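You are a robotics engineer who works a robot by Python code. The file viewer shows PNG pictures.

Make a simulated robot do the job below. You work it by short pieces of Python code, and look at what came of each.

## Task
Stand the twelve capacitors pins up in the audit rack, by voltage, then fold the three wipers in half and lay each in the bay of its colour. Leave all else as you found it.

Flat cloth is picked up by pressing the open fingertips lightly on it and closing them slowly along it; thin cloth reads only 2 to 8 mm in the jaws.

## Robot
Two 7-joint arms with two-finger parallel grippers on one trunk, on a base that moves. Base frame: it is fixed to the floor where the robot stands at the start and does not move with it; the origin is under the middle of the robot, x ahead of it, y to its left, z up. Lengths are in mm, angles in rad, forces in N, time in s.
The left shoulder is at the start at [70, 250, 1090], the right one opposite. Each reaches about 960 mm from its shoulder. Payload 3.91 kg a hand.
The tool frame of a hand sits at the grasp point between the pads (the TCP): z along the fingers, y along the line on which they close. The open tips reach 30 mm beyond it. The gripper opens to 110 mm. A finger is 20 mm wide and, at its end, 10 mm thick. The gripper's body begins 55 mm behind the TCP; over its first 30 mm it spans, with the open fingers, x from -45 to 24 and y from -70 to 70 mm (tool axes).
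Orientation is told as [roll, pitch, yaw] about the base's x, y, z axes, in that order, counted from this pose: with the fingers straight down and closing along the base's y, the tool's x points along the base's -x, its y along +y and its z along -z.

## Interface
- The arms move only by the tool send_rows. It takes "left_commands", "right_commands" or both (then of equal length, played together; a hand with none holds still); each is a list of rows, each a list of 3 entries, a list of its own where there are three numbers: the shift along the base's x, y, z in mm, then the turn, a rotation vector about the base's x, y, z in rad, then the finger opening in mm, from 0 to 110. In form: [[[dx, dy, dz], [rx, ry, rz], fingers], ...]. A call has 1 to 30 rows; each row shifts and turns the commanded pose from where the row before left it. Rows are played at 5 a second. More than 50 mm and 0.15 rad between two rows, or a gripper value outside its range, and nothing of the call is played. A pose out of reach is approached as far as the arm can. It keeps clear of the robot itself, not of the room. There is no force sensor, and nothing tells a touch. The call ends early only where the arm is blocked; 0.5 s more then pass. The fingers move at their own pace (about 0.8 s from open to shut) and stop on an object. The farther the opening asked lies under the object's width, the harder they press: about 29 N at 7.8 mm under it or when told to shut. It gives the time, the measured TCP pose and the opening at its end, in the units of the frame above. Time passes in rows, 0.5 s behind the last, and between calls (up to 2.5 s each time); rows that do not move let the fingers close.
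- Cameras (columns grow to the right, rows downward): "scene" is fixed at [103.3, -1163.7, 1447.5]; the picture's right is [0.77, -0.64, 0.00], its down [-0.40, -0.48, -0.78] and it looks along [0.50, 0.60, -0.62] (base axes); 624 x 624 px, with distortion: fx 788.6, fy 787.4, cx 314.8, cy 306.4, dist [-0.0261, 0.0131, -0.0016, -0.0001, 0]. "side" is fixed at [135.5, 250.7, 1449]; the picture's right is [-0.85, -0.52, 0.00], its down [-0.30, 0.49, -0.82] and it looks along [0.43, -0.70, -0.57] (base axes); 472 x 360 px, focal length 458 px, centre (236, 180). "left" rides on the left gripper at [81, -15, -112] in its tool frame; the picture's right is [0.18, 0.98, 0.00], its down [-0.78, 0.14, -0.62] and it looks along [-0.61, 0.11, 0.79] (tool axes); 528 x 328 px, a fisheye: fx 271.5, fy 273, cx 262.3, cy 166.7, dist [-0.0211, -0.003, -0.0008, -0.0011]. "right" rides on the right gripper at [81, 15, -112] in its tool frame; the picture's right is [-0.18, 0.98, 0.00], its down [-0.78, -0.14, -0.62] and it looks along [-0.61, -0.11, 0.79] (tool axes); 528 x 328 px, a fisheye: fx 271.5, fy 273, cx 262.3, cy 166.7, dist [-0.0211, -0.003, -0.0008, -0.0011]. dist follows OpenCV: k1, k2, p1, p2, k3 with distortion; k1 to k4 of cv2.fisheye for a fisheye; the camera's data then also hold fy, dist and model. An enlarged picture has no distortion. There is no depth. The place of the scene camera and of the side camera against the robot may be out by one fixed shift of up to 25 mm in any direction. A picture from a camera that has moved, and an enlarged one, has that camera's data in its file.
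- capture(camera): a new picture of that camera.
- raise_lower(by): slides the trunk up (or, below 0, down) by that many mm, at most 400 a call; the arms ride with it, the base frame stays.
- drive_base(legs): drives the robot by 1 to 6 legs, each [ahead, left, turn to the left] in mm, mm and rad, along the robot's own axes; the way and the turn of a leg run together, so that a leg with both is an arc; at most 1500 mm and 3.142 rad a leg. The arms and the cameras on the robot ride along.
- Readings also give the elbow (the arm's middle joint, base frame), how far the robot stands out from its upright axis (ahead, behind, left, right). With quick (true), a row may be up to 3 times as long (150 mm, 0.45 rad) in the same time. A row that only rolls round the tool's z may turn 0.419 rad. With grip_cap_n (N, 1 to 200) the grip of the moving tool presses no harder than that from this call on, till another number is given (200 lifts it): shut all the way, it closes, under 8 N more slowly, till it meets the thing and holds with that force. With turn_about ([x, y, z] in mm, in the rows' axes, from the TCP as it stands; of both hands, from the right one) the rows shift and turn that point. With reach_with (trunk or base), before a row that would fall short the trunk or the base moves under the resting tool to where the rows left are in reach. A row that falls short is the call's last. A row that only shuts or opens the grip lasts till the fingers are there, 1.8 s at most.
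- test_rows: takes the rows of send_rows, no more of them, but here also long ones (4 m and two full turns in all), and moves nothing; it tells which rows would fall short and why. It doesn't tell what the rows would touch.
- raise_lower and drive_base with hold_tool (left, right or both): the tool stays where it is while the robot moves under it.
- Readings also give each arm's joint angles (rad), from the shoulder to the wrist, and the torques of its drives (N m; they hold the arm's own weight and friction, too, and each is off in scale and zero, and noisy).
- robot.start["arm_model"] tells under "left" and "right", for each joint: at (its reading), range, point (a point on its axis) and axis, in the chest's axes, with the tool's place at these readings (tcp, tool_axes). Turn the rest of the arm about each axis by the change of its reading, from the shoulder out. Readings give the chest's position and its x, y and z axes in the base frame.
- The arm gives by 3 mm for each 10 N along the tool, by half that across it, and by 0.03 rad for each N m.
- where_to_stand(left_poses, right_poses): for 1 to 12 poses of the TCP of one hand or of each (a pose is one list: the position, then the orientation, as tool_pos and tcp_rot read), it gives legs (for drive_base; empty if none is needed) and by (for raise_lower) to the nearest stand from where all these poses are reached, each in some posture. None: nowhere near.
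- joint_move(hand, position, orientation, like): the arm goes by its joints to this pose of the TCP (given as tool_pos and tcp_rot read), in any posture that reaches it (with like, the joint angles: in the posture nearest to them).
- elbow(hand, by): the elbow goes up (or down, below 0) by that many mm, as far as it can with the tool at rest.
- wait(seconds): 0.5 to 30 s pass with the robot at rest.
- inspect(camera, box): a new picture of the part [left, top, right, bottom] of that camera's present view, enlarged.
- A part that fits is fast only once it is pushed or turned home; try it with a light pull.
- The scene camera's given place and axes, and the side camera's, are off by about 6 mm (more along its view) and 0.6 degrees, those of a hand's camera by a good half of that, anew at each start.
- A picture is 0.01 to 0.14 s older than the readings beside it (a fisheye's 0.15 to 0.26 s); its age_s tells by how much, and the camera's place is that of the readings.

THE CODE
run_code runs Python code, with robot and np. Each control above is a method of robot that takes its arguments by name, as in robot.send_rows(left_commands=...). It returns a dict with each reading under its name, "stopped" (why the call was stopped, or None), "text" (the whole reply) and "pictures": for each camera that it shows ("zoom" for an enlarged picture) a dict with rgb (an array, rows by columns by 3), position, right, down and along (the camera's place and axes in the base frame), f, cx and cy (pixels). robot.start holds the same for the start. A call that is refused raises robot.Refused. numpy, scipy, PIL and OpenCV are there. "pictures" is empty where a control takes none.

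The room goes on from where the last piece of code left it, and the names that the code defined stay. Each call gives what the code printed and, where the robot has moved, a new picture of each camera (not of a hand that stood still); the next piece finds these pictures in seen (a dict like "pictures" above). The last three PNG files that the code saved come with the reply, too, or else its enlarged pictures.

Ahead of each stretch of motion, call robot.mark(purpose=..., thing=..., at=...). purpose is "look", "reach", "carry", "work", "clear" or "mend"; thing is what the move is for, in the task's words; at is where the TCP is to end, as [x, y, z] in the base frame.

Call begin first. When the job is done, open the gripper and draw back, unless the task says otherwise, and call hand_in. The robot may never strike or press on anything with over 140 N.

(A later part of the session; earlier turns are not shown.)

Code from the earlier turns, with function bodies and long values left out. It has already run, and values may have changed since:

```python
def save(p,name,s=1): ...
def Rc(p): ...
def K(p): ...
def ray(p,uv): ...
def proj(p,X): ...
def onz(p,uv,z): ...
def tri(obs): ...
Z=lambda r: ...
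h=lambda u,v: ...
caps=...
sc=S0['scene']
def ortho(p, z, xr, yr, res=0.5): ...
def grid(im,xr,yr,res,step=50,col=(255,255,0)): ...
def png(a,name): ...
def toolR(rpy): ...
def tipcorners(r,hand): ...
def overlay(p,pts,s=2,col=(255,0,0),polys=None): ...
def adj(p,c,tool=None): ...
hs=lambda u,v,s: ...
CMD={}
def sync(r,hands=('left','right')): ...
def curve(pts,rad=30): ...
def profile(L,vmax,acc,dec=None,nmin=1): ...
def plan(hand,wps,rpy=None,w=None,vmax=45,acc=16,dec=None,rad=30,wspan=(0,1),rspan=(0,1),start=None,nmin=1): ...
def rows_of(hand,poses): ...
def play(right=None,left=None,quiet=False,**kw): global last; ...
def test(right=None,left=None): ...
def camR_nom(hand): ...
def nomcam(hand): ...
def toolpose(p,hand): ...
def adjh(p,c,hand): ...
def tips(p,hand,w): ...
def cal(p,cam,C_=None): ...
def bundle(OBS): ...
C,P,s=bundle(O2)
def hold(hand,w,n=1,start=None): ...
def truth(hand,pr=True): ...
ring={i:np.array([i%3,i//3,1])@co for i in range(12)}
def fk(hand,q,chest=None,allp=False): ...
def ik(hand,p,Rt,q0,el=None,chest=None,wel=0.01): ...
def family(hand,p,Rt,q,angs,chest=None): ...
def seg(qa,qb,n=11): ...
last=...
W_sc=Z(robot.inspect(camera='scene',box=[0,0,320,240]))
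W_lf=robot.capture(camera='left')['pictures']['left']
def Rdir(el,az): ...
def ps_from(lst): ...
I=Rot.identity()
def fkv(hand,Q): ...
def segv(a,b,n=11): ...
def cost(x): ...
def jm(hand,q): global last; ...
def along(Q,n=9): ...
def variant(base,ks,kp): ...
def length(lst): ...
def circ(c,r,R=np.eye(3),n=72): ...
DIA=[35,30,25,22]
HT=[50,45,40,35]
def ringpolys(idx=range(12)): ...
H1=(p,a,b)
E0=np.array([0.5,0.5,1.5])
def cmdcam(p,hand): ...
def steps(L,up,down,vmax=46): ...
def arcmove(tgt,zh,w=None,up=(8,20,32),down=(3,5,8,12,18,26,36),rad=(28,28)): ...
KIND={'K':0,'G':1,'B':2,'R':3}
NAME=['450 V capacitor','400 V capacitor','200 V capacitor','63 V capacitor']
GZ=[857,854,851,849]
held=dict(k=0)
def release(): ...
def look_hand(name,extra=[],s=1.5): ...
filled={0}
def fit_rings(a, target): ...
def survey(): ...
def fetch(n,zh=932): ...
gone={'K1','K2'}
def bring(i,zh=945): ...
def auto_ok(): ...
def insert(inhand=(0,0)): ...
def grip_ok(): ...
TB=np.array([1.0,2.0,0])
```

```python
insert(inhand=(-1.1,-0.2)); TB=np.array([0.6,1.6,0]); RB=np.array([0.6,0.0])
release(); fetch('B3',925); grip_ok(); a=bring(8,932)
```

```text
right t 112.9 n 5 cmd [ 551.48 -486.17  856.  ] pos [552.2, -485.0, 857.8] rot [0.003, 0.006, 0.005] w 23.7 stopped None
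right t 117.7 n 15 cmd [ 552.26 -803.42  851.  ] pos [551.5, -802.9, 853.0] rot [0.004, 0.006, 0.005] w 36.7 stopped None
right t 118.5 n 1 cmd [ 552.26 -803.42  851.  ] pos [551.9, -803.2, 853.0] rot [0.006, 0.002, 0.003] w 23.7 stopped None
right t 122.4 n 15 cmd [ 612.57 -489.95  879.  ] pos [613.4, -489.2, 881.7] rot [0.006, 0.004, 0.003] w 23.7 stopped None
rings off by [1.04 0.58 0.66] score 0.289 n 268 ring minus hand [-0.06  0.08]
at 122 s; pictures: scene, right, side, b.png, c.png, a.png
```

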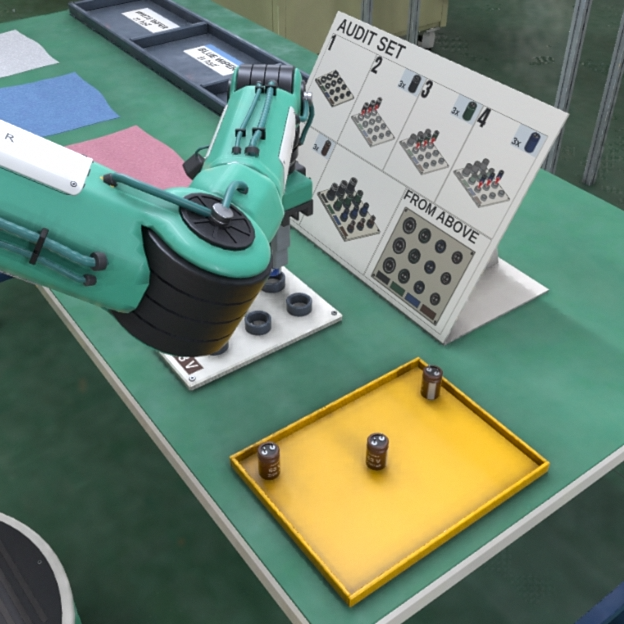

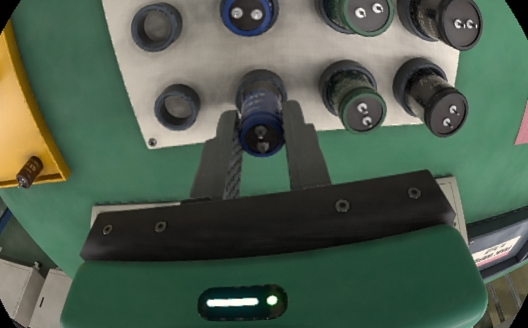

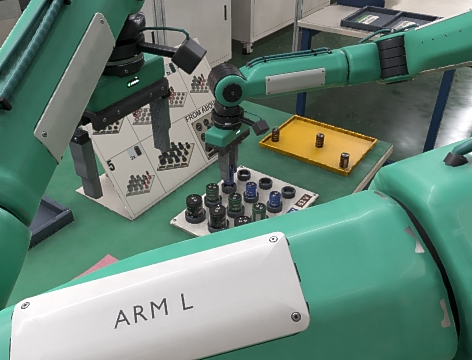

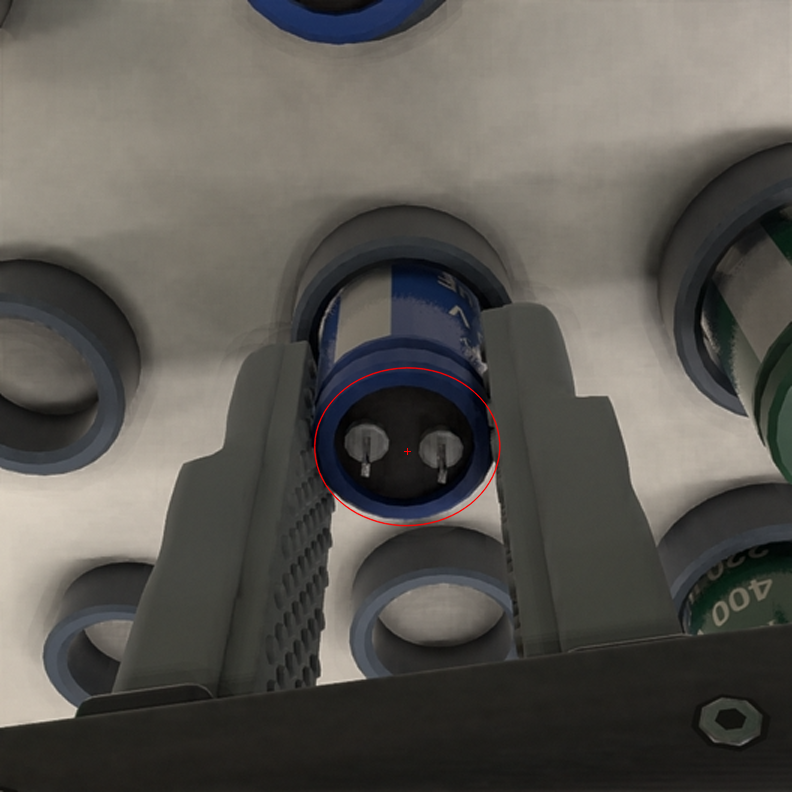

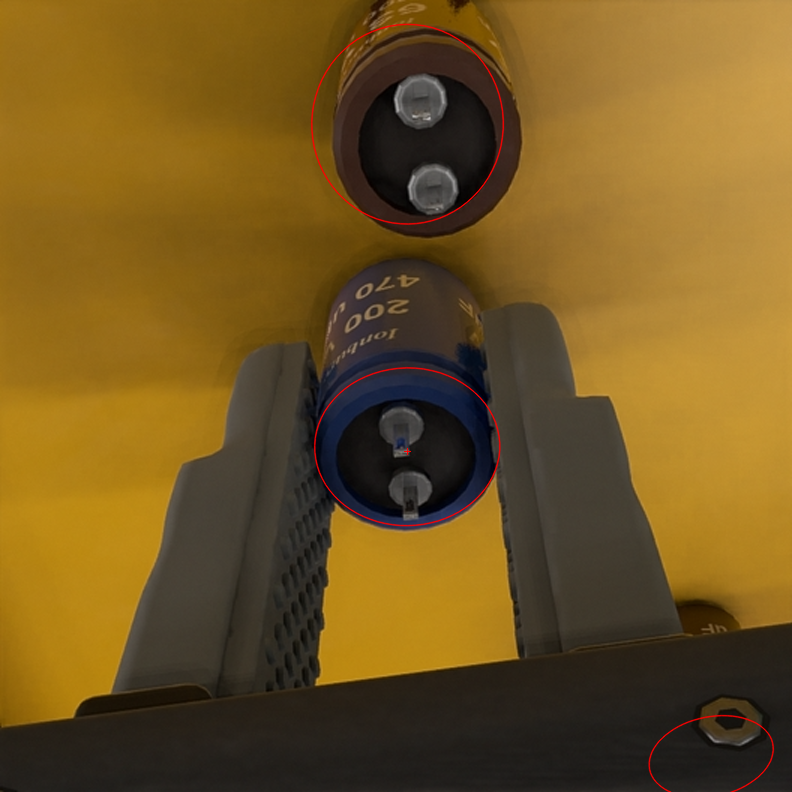

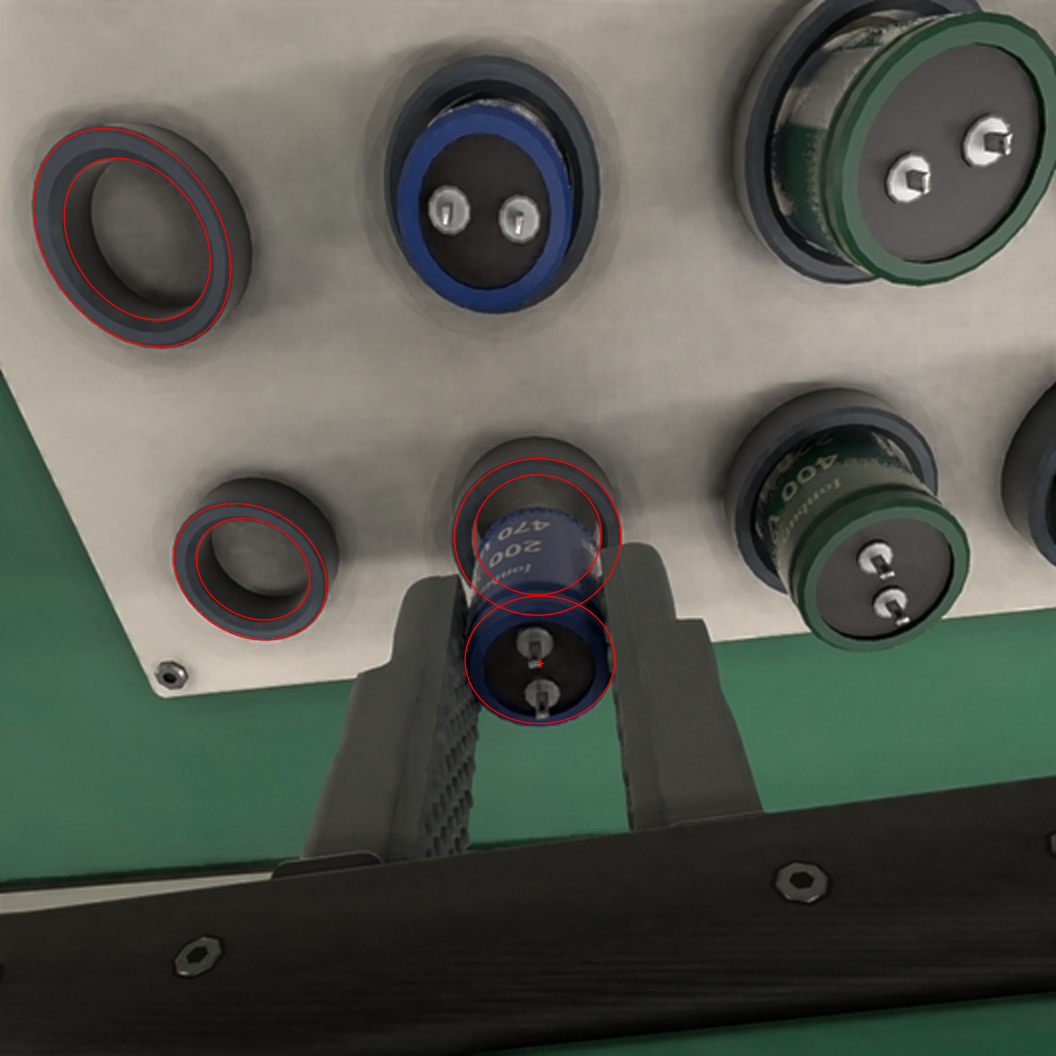

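```python
insert(inhand=(0.5,-0.2))
release(); fetch('R3',922); grip_ok(); a=bring(11,918)
```

```text
right t 123.7 n 5 cmd [ 612.01 -489.67  856.21] pos [611.7, -489.8, 858.6] rot [0.004, 0.002, 0.003] w 23.7 stopped None
right t 128.5 n 14 cmd [ 630.49 -759.92  849.  ] pos [630.7, -760.5, 850.3] rot [0.006, 0.002, 0.003] w 33.7 stopped None
right t 129.3 n 1 cmd [ 630.49 -759.92  849.  ] pos [631.3, -761.2, 849.5] rot [0.007, 0.004, 0.003] w 20.6 stopped None
right t 132.1 n 12 cmd [ 608.75 -552.    877.  ] pos [609.0, -551.6, 879.7] rot [0.006, 0.004, 0.003] w 20.6 stopped None
rings off by [1.32 0.51 0.57] score 0.241 n 203 ring minus hand [0.22 0.01]
at 132 s; pictures: scene, right, side, b.png, c.png, a.png
```

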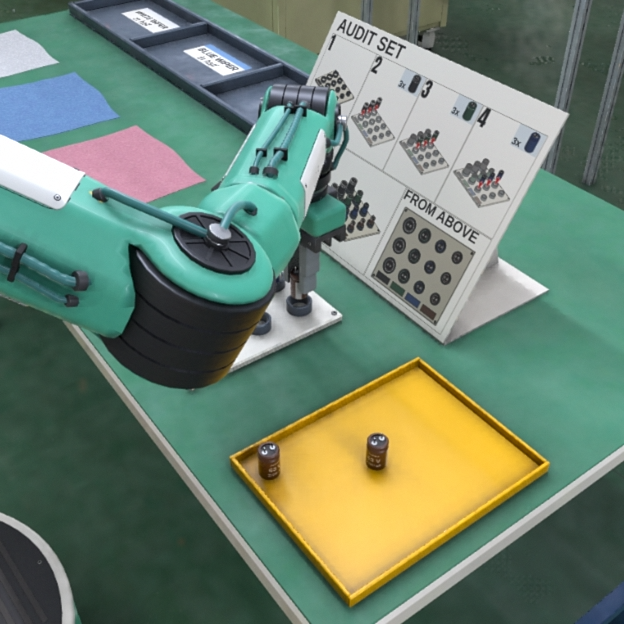

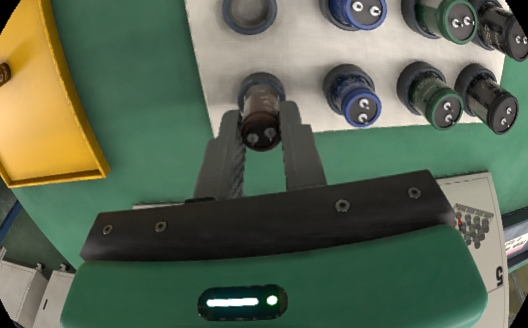

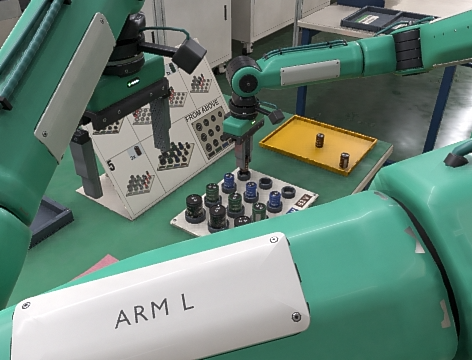

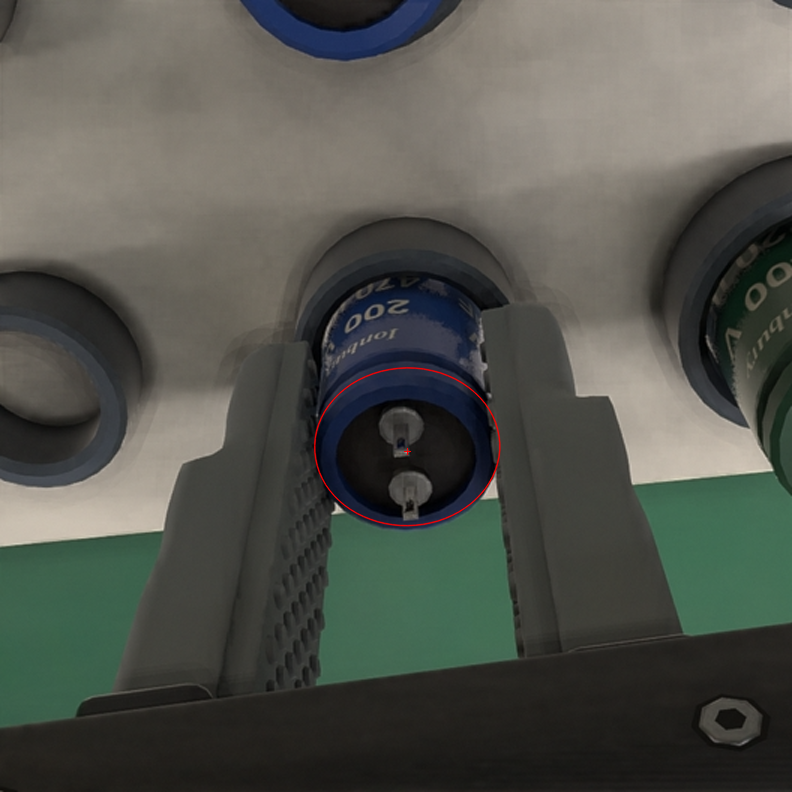

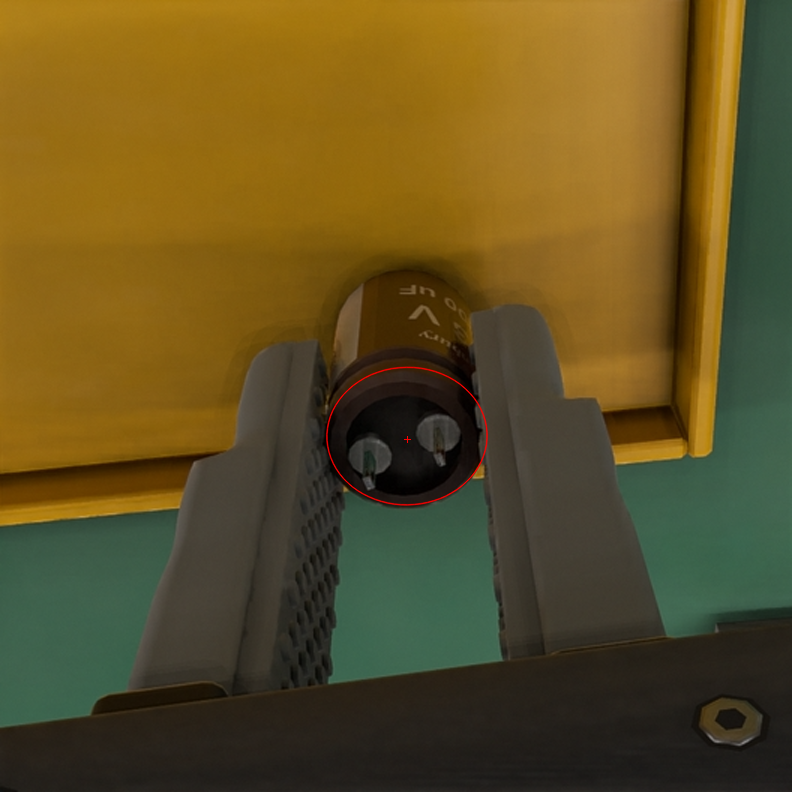

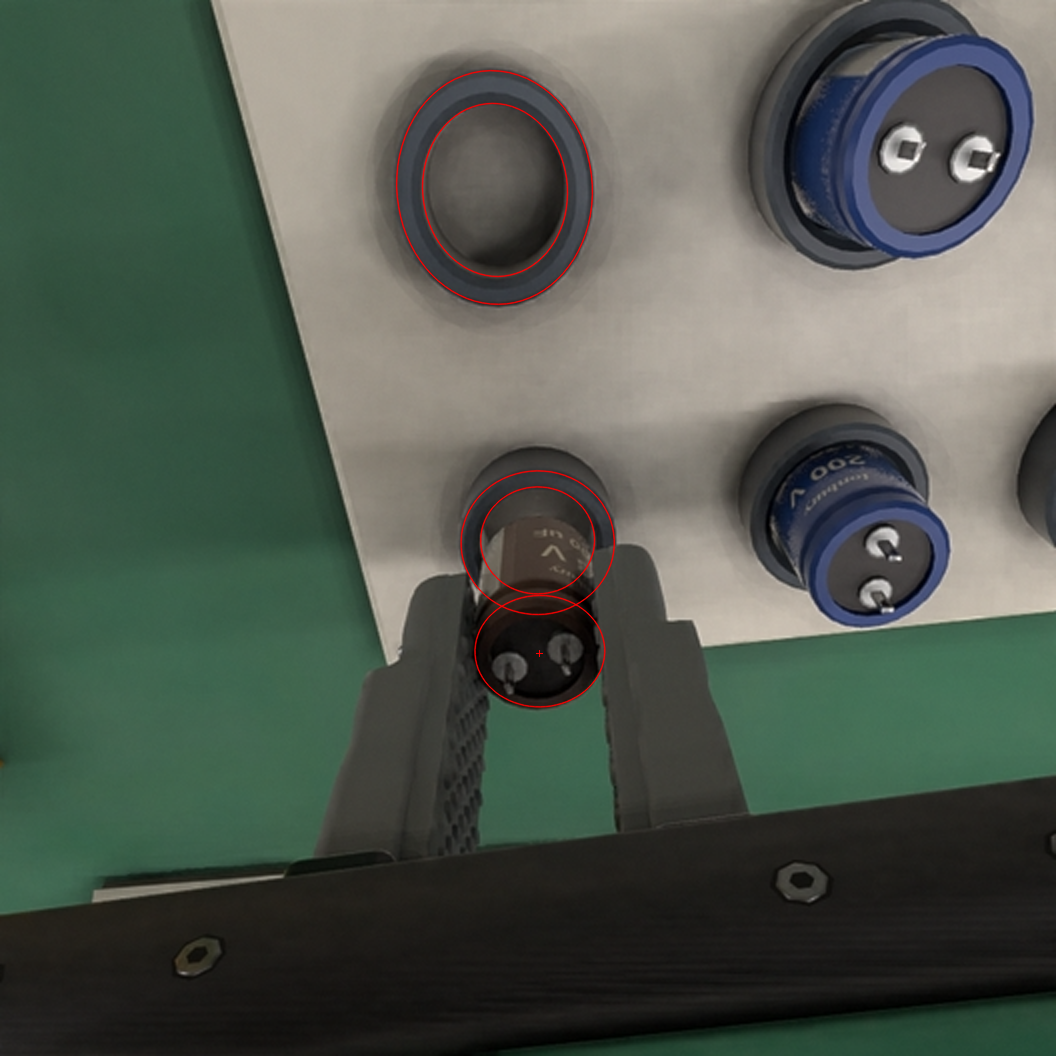

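```python
held['ez']=1.2
insert(inhand=(0.1,-0.2))
release(); fetch('R2',918); grip_ok(); a=bring(10,918)
```

```text
right t 133.6 n 5 cmd [ 608.87 -551.8   853.65] pos [607.9, -550.4, 856.1] rot [0.006, 0.004, 0.003] w 20.6 stopped None
right t 137.2 n 13 cmd [ 513.7  -793.95  849.  ] pos [515.2, -792.4, 848.3] rot [0.003, 0.003, 0.002] w 33.6 stopped None
right t 137.9 n 1 cmd [ 513.7  -793.95  849.  ] pos [514.7, -792.0, 848.6] rot [0.003, 0.005, 0.004] w 20.8 stopped None
right t 140.8 n 13 cmd [ 546.94 -547.71  877.  ] pos [547.8, -546.6, 877.1] rot [0.004, 0.004, 0.006] w 20.8 stopped None
rings off by [ 0.28  0.16 -0.1 ] score 0.265 n 225 ring minus hand [-0.82 -0.34]
at 141 s; pictures: scene, right, side, b.png, c.png, a.png
```

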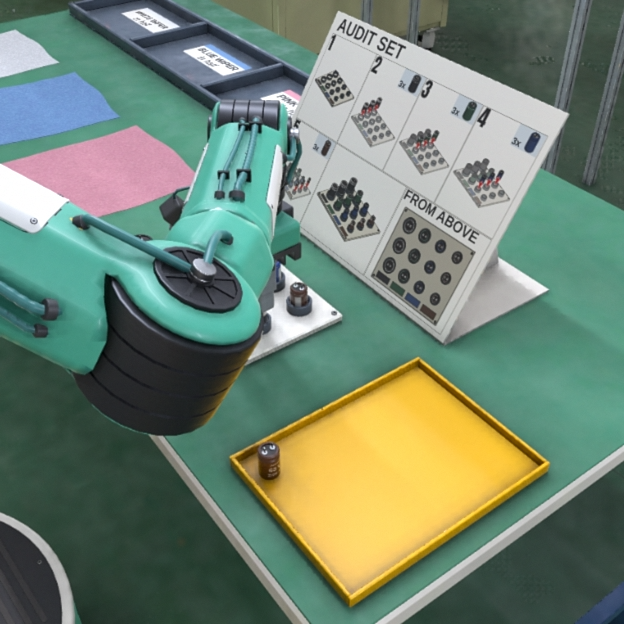

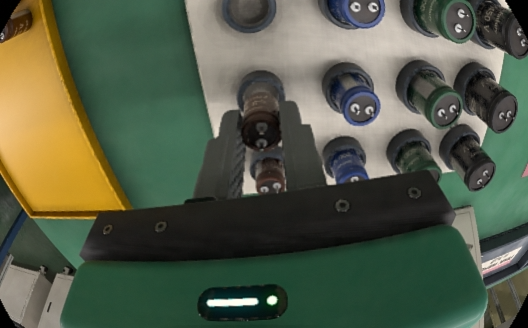

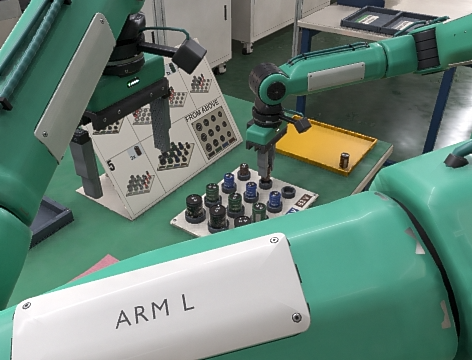

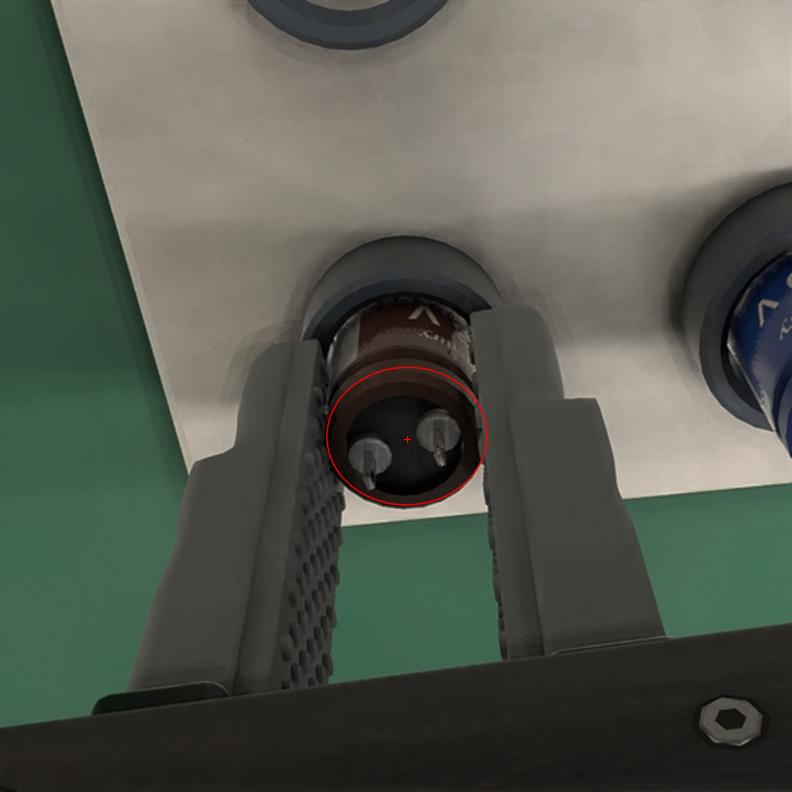

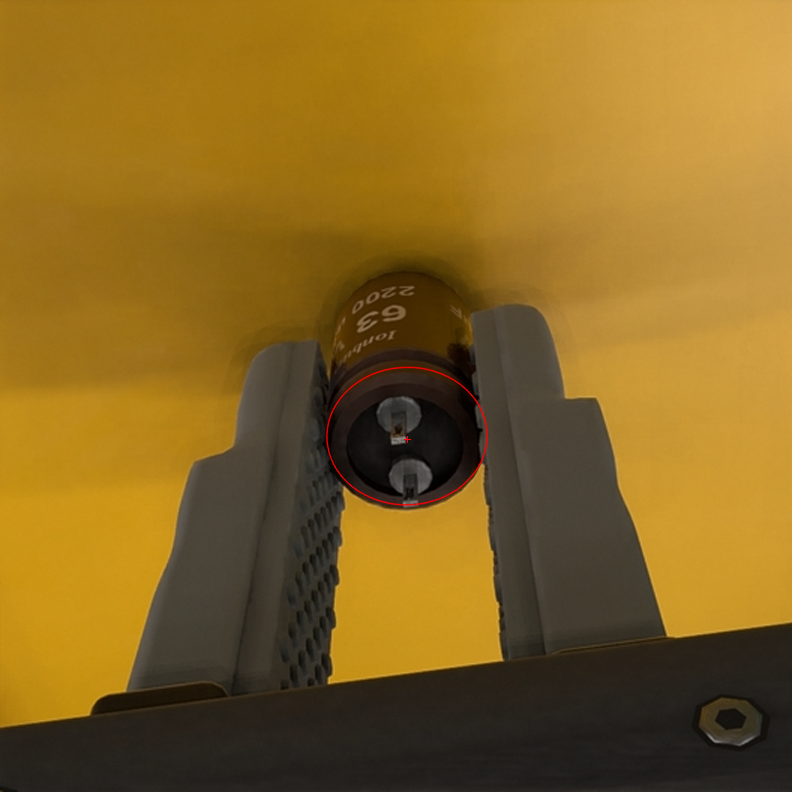

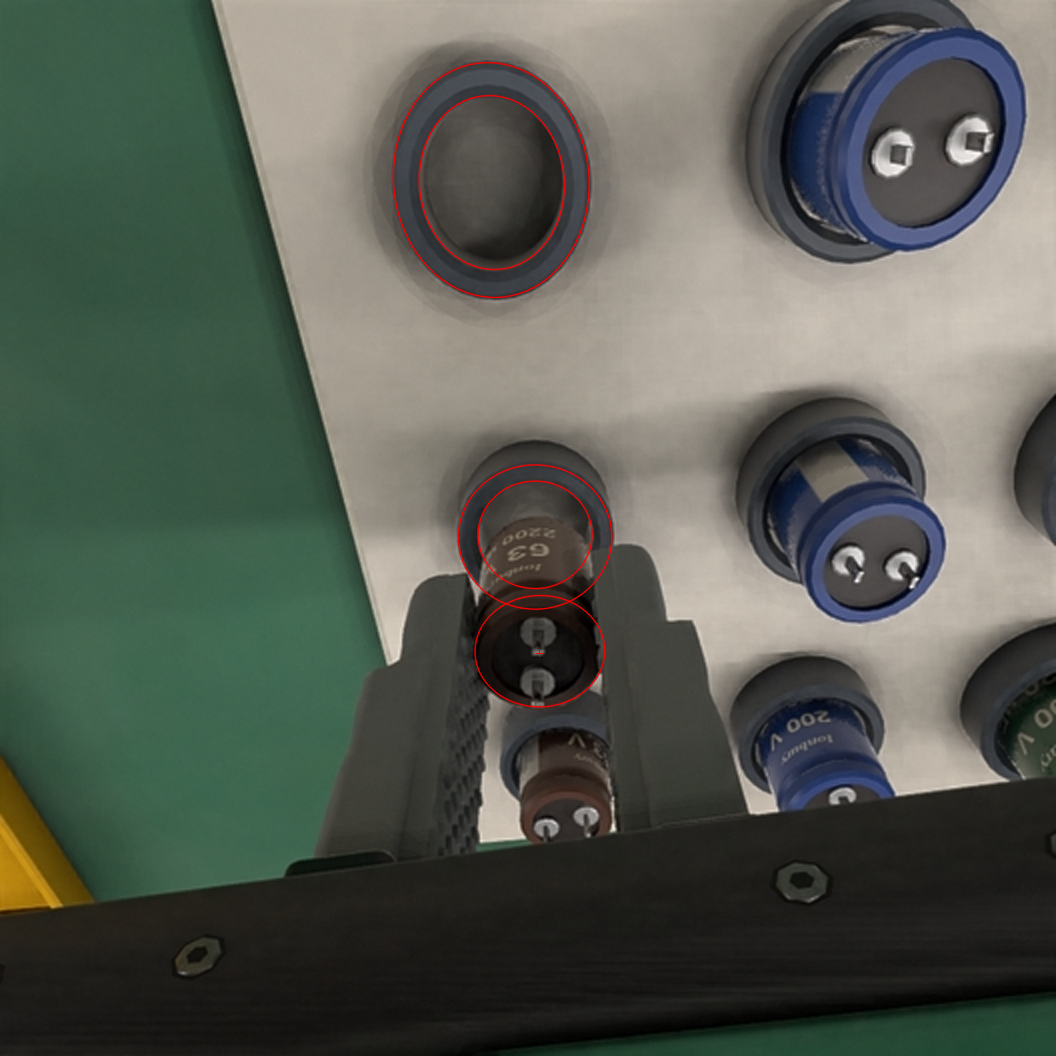

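```python
insert(inhand=(-0.2,-0.2)); TB=np.array([0.4,1.0,0])
release(); fetch('R1',918); grip_ok(); a=bring(9,912)
```

```text
right t 142.0 n 5 cmd [ 546.32 -547.85  854.35] pos [545.9, -546.3, 856.4] rot [0.004, 0.004, 0.006] w 20.8 stopped None
right t 145.6 n 13 cmd [ 421.45 -734.56  849.  ] pos [421.2, -734.6, 849.7] rot [0.004, 0.004, 0.006] w 33.9 stopped None
right t 146.5 n 1 cmd [ 421.45 -734.56  849.  ] pos [421.6, -734.7, 849.4] rot [0.001, 0.001, 0.006] w 20.6 stopped None
right t 149.2 n 11 cmd [ 485.13 -543.41  877.  ] pos [486.4, -541.0, 879.2] rot [0.001, 0.001, 0.006] w 20.6 stopped None
rings off by [-0.17 -1.6   1.62] score 0.341 n 108 ring minus hand [-1.27 -2.1 ]
at 149 s; pictures: scene, right, side, b.png, c.png, a.png
```

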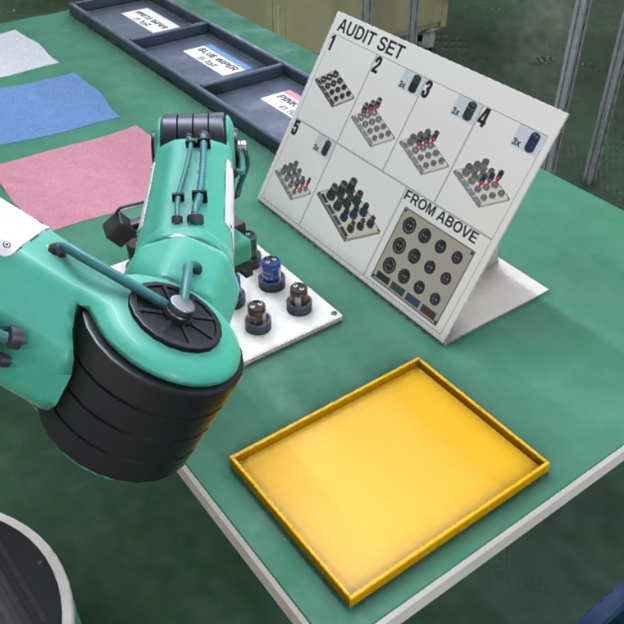

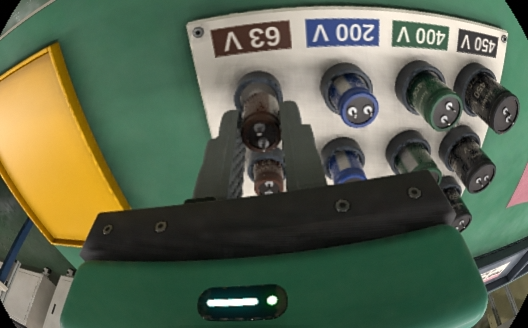

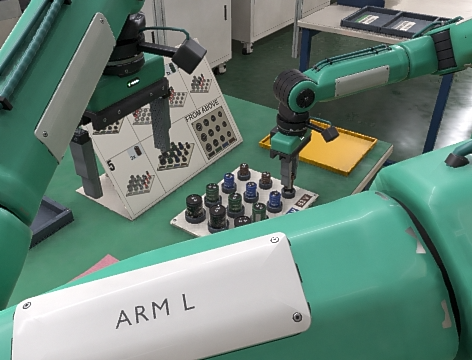

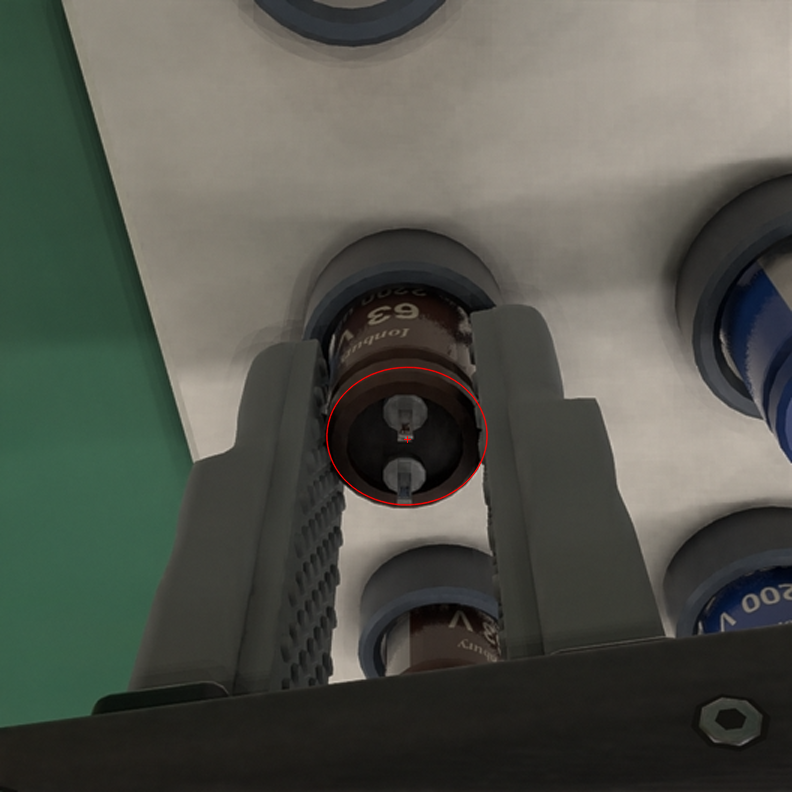

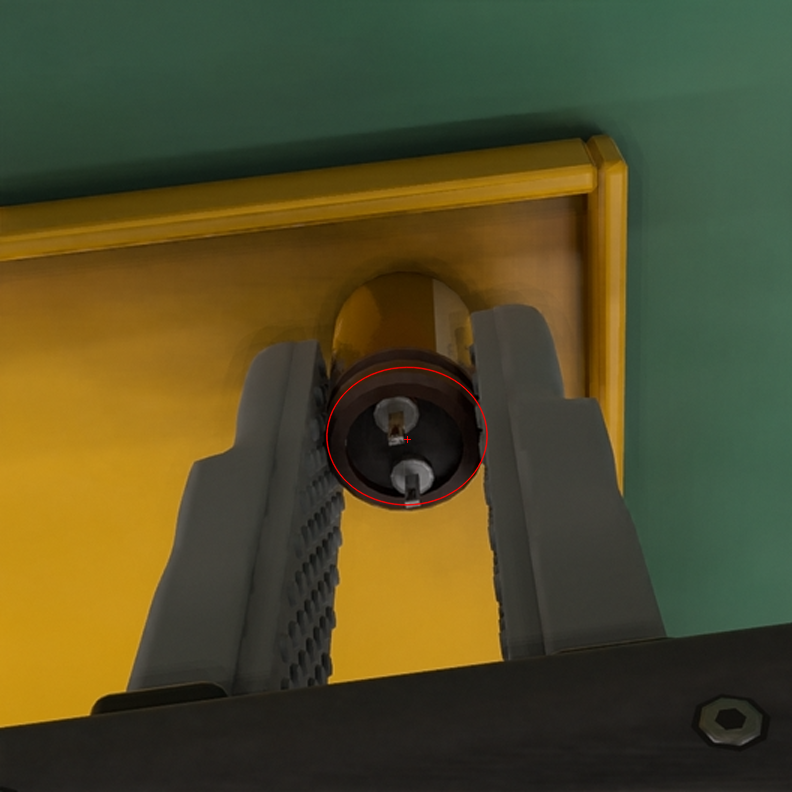

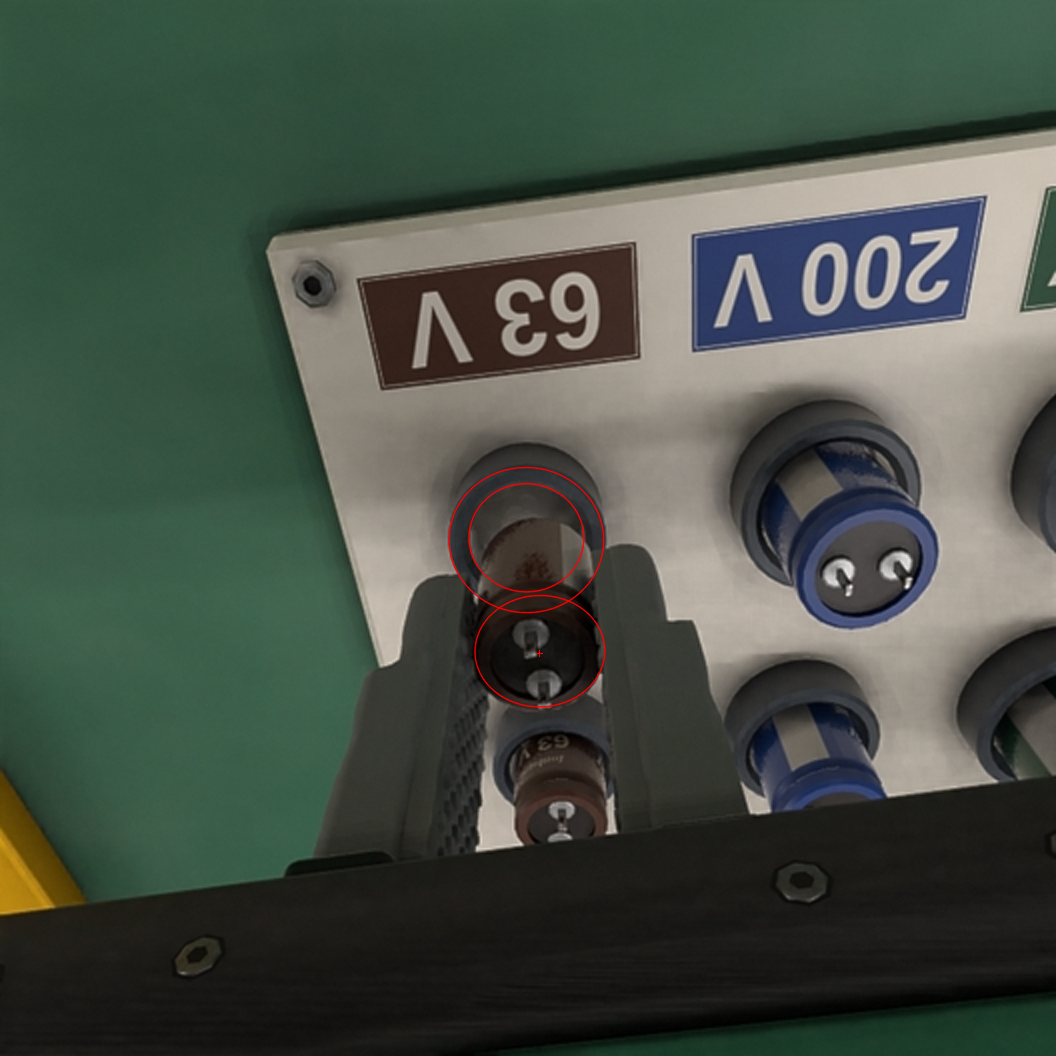

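```python
held['ez']=1.0
insert(inhand=(0.1,-0.2))
xr,yr=(350,1150),(-320,760)
png(grid(ortho(cal(W_sc,'scene'),800,xr,yr,1.0),xr,yr,1.0),'a.png')
png(grid(ortho(cal(W_lf,'left'),800,xr,yr,1.0),xr,yr,1.0),'c.png')
```

```text
right t 150.5 n 5 cmd [ 483.76 -545.31  853.86] pos [485.0, -543.2, 854.7] rot [0.001, -0.001, 0.006] w 20.6 stopped None
at 151 s; pictures: scene, right, side, b.png, a.png, c.png
```

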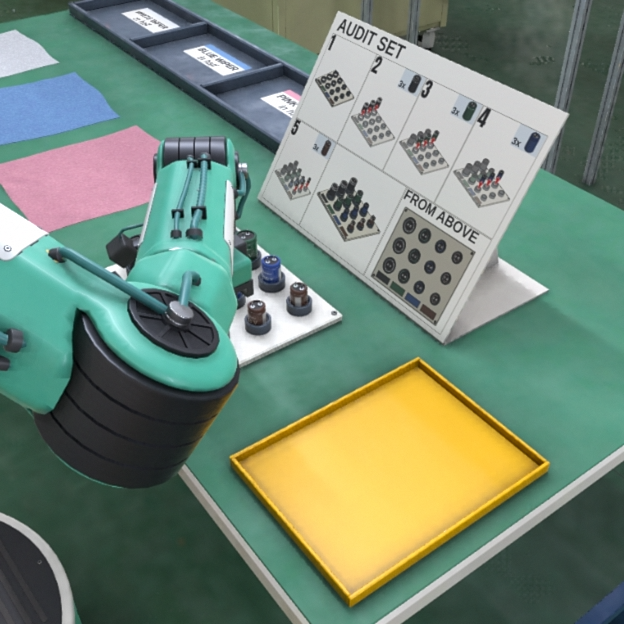

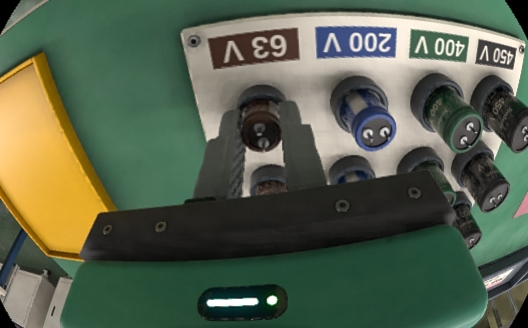

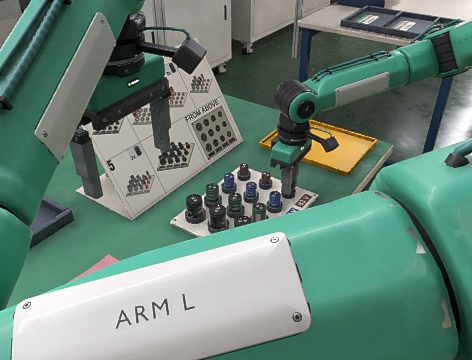

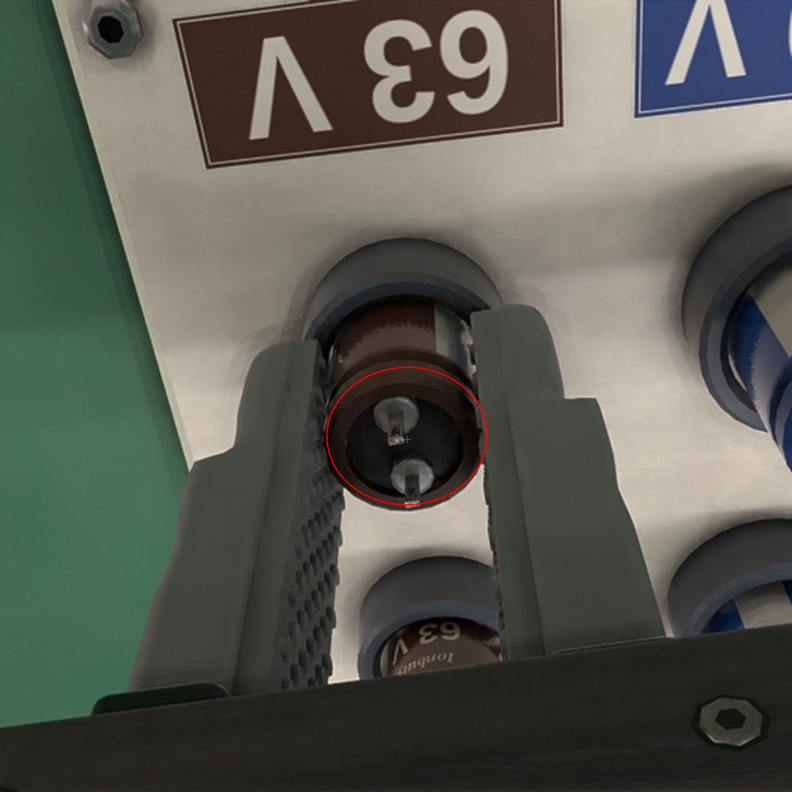

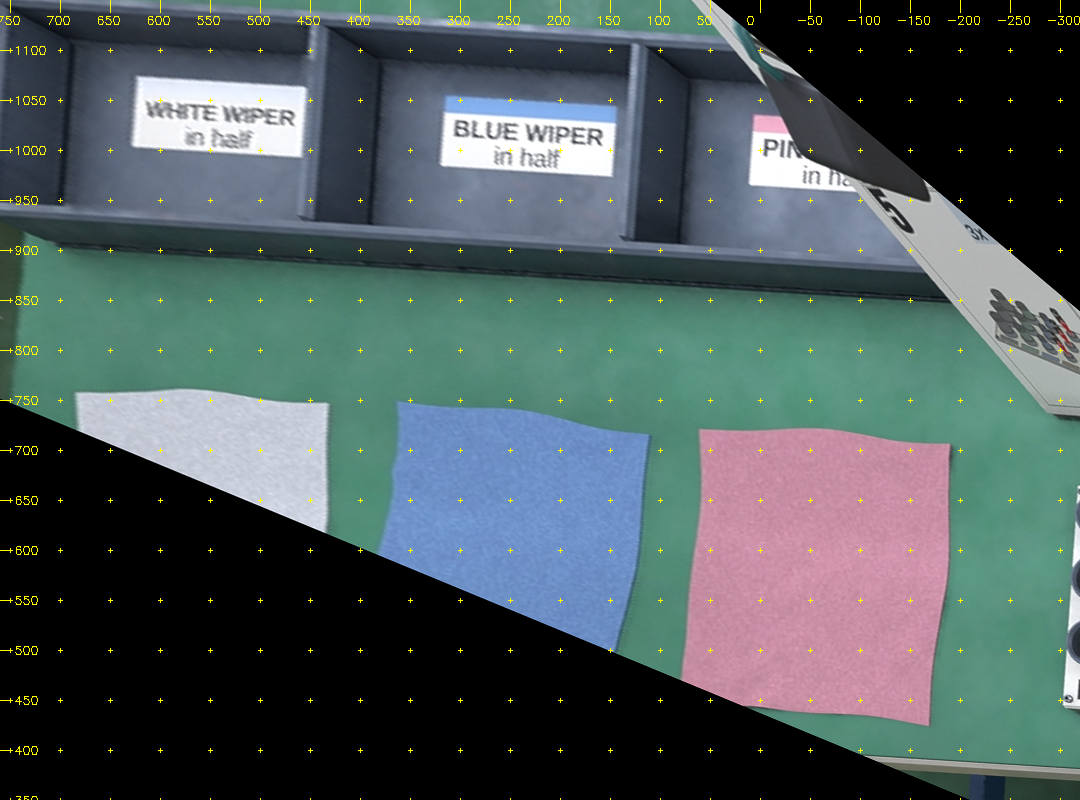

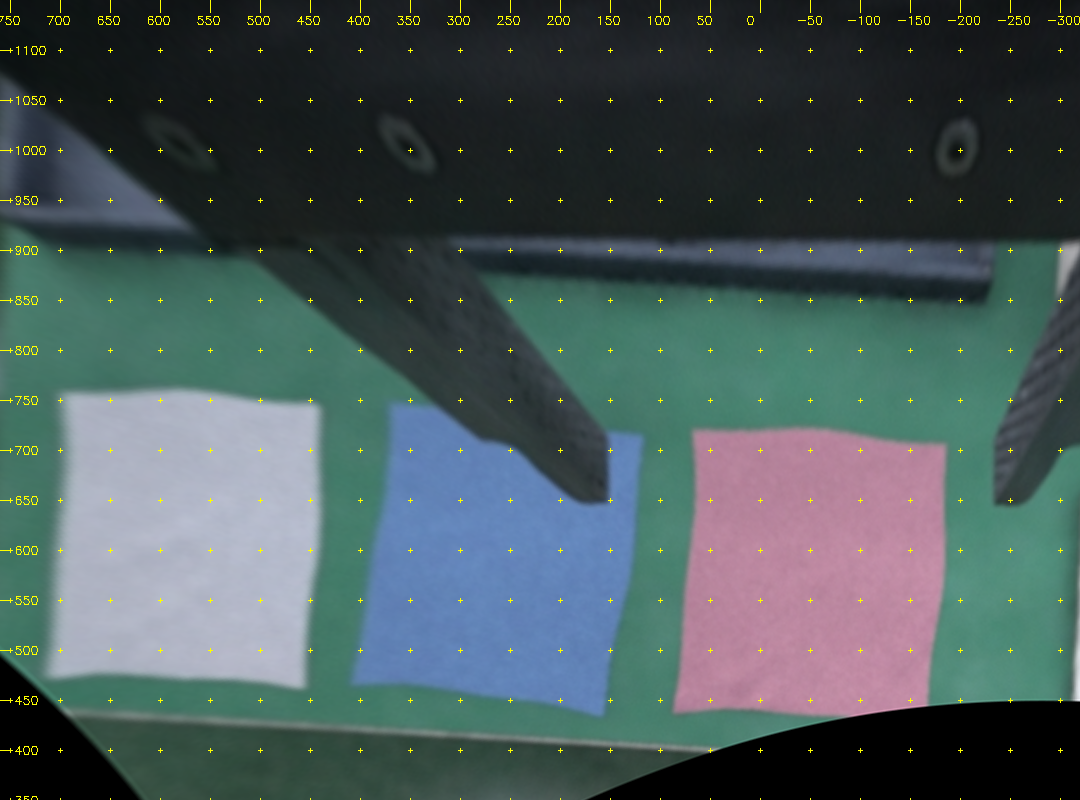

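```python
b=Z(robot.inspect(camera='side',box=[75,20,225,200])); pl,Pl,Rl=truth('left')
A,tn=nomcam('left'); cc=tn+C['left'][:3]
def boxlines(c,ax,lo_,hi_):
    V=lambda i,j,k: c+ax.T@np.array([(lo_,hi_)[i][0],(lo_,hi_)[j][1],(lo_,hi_)[k][2]])
    return [np.array([V(0,0,k),V(1,0,k),V(1,1,k),V(0,1,k),V(0,0,k)]) for k in(0,1)]+[np.array([V(i,j,0),V(i,j,1)]) for i in(0,1) for j in(0,1)]
BL=boxlines(cc,A,[-17,-17,-28],[17,17,0]); print(np.concatenate(BL).max(0),np.concatenate(BL).min(0))
png(overlay(cal(b,'side'),tips(pl,'left',110),2,polys=[Pl+x@Rl.T for x in BL]),'a.png')
zc=Z(robot.inspect(camera='scene',box=[225,0,425,220]))
card=np.array([[735,-290,800],P['c1']])
png(overlay(cal(zc,'scene'),card,1.5,polys=[card]),'b.png')
xr,yr=(650,1150),(-420,120)
png(grid(ortho(cal(H1[0],'right'),800,xr,yr,0.7),xr,yr,0.7),'c.png')
print(tri([(cal(sc,'scene'),(258,199)),(cal(b,'side'),(0,0))])[0]*0, onz(cal(sc,'scene'),[(258,199)],800))
```

```text
left true [ 494.33  -84.3  1165.4 ] rpy mrad [ 0.11  1.3  -5.12] err [-0.97 -0.5   0.7 ]
[112.64   4.22 -99.45] [  63.26  -37.08 -142.44]
[ 0. -0.  0.] [[ 736.39 -291.14  800.  ]]
at 151 s; pictures: a.png, b.png, c.png
```

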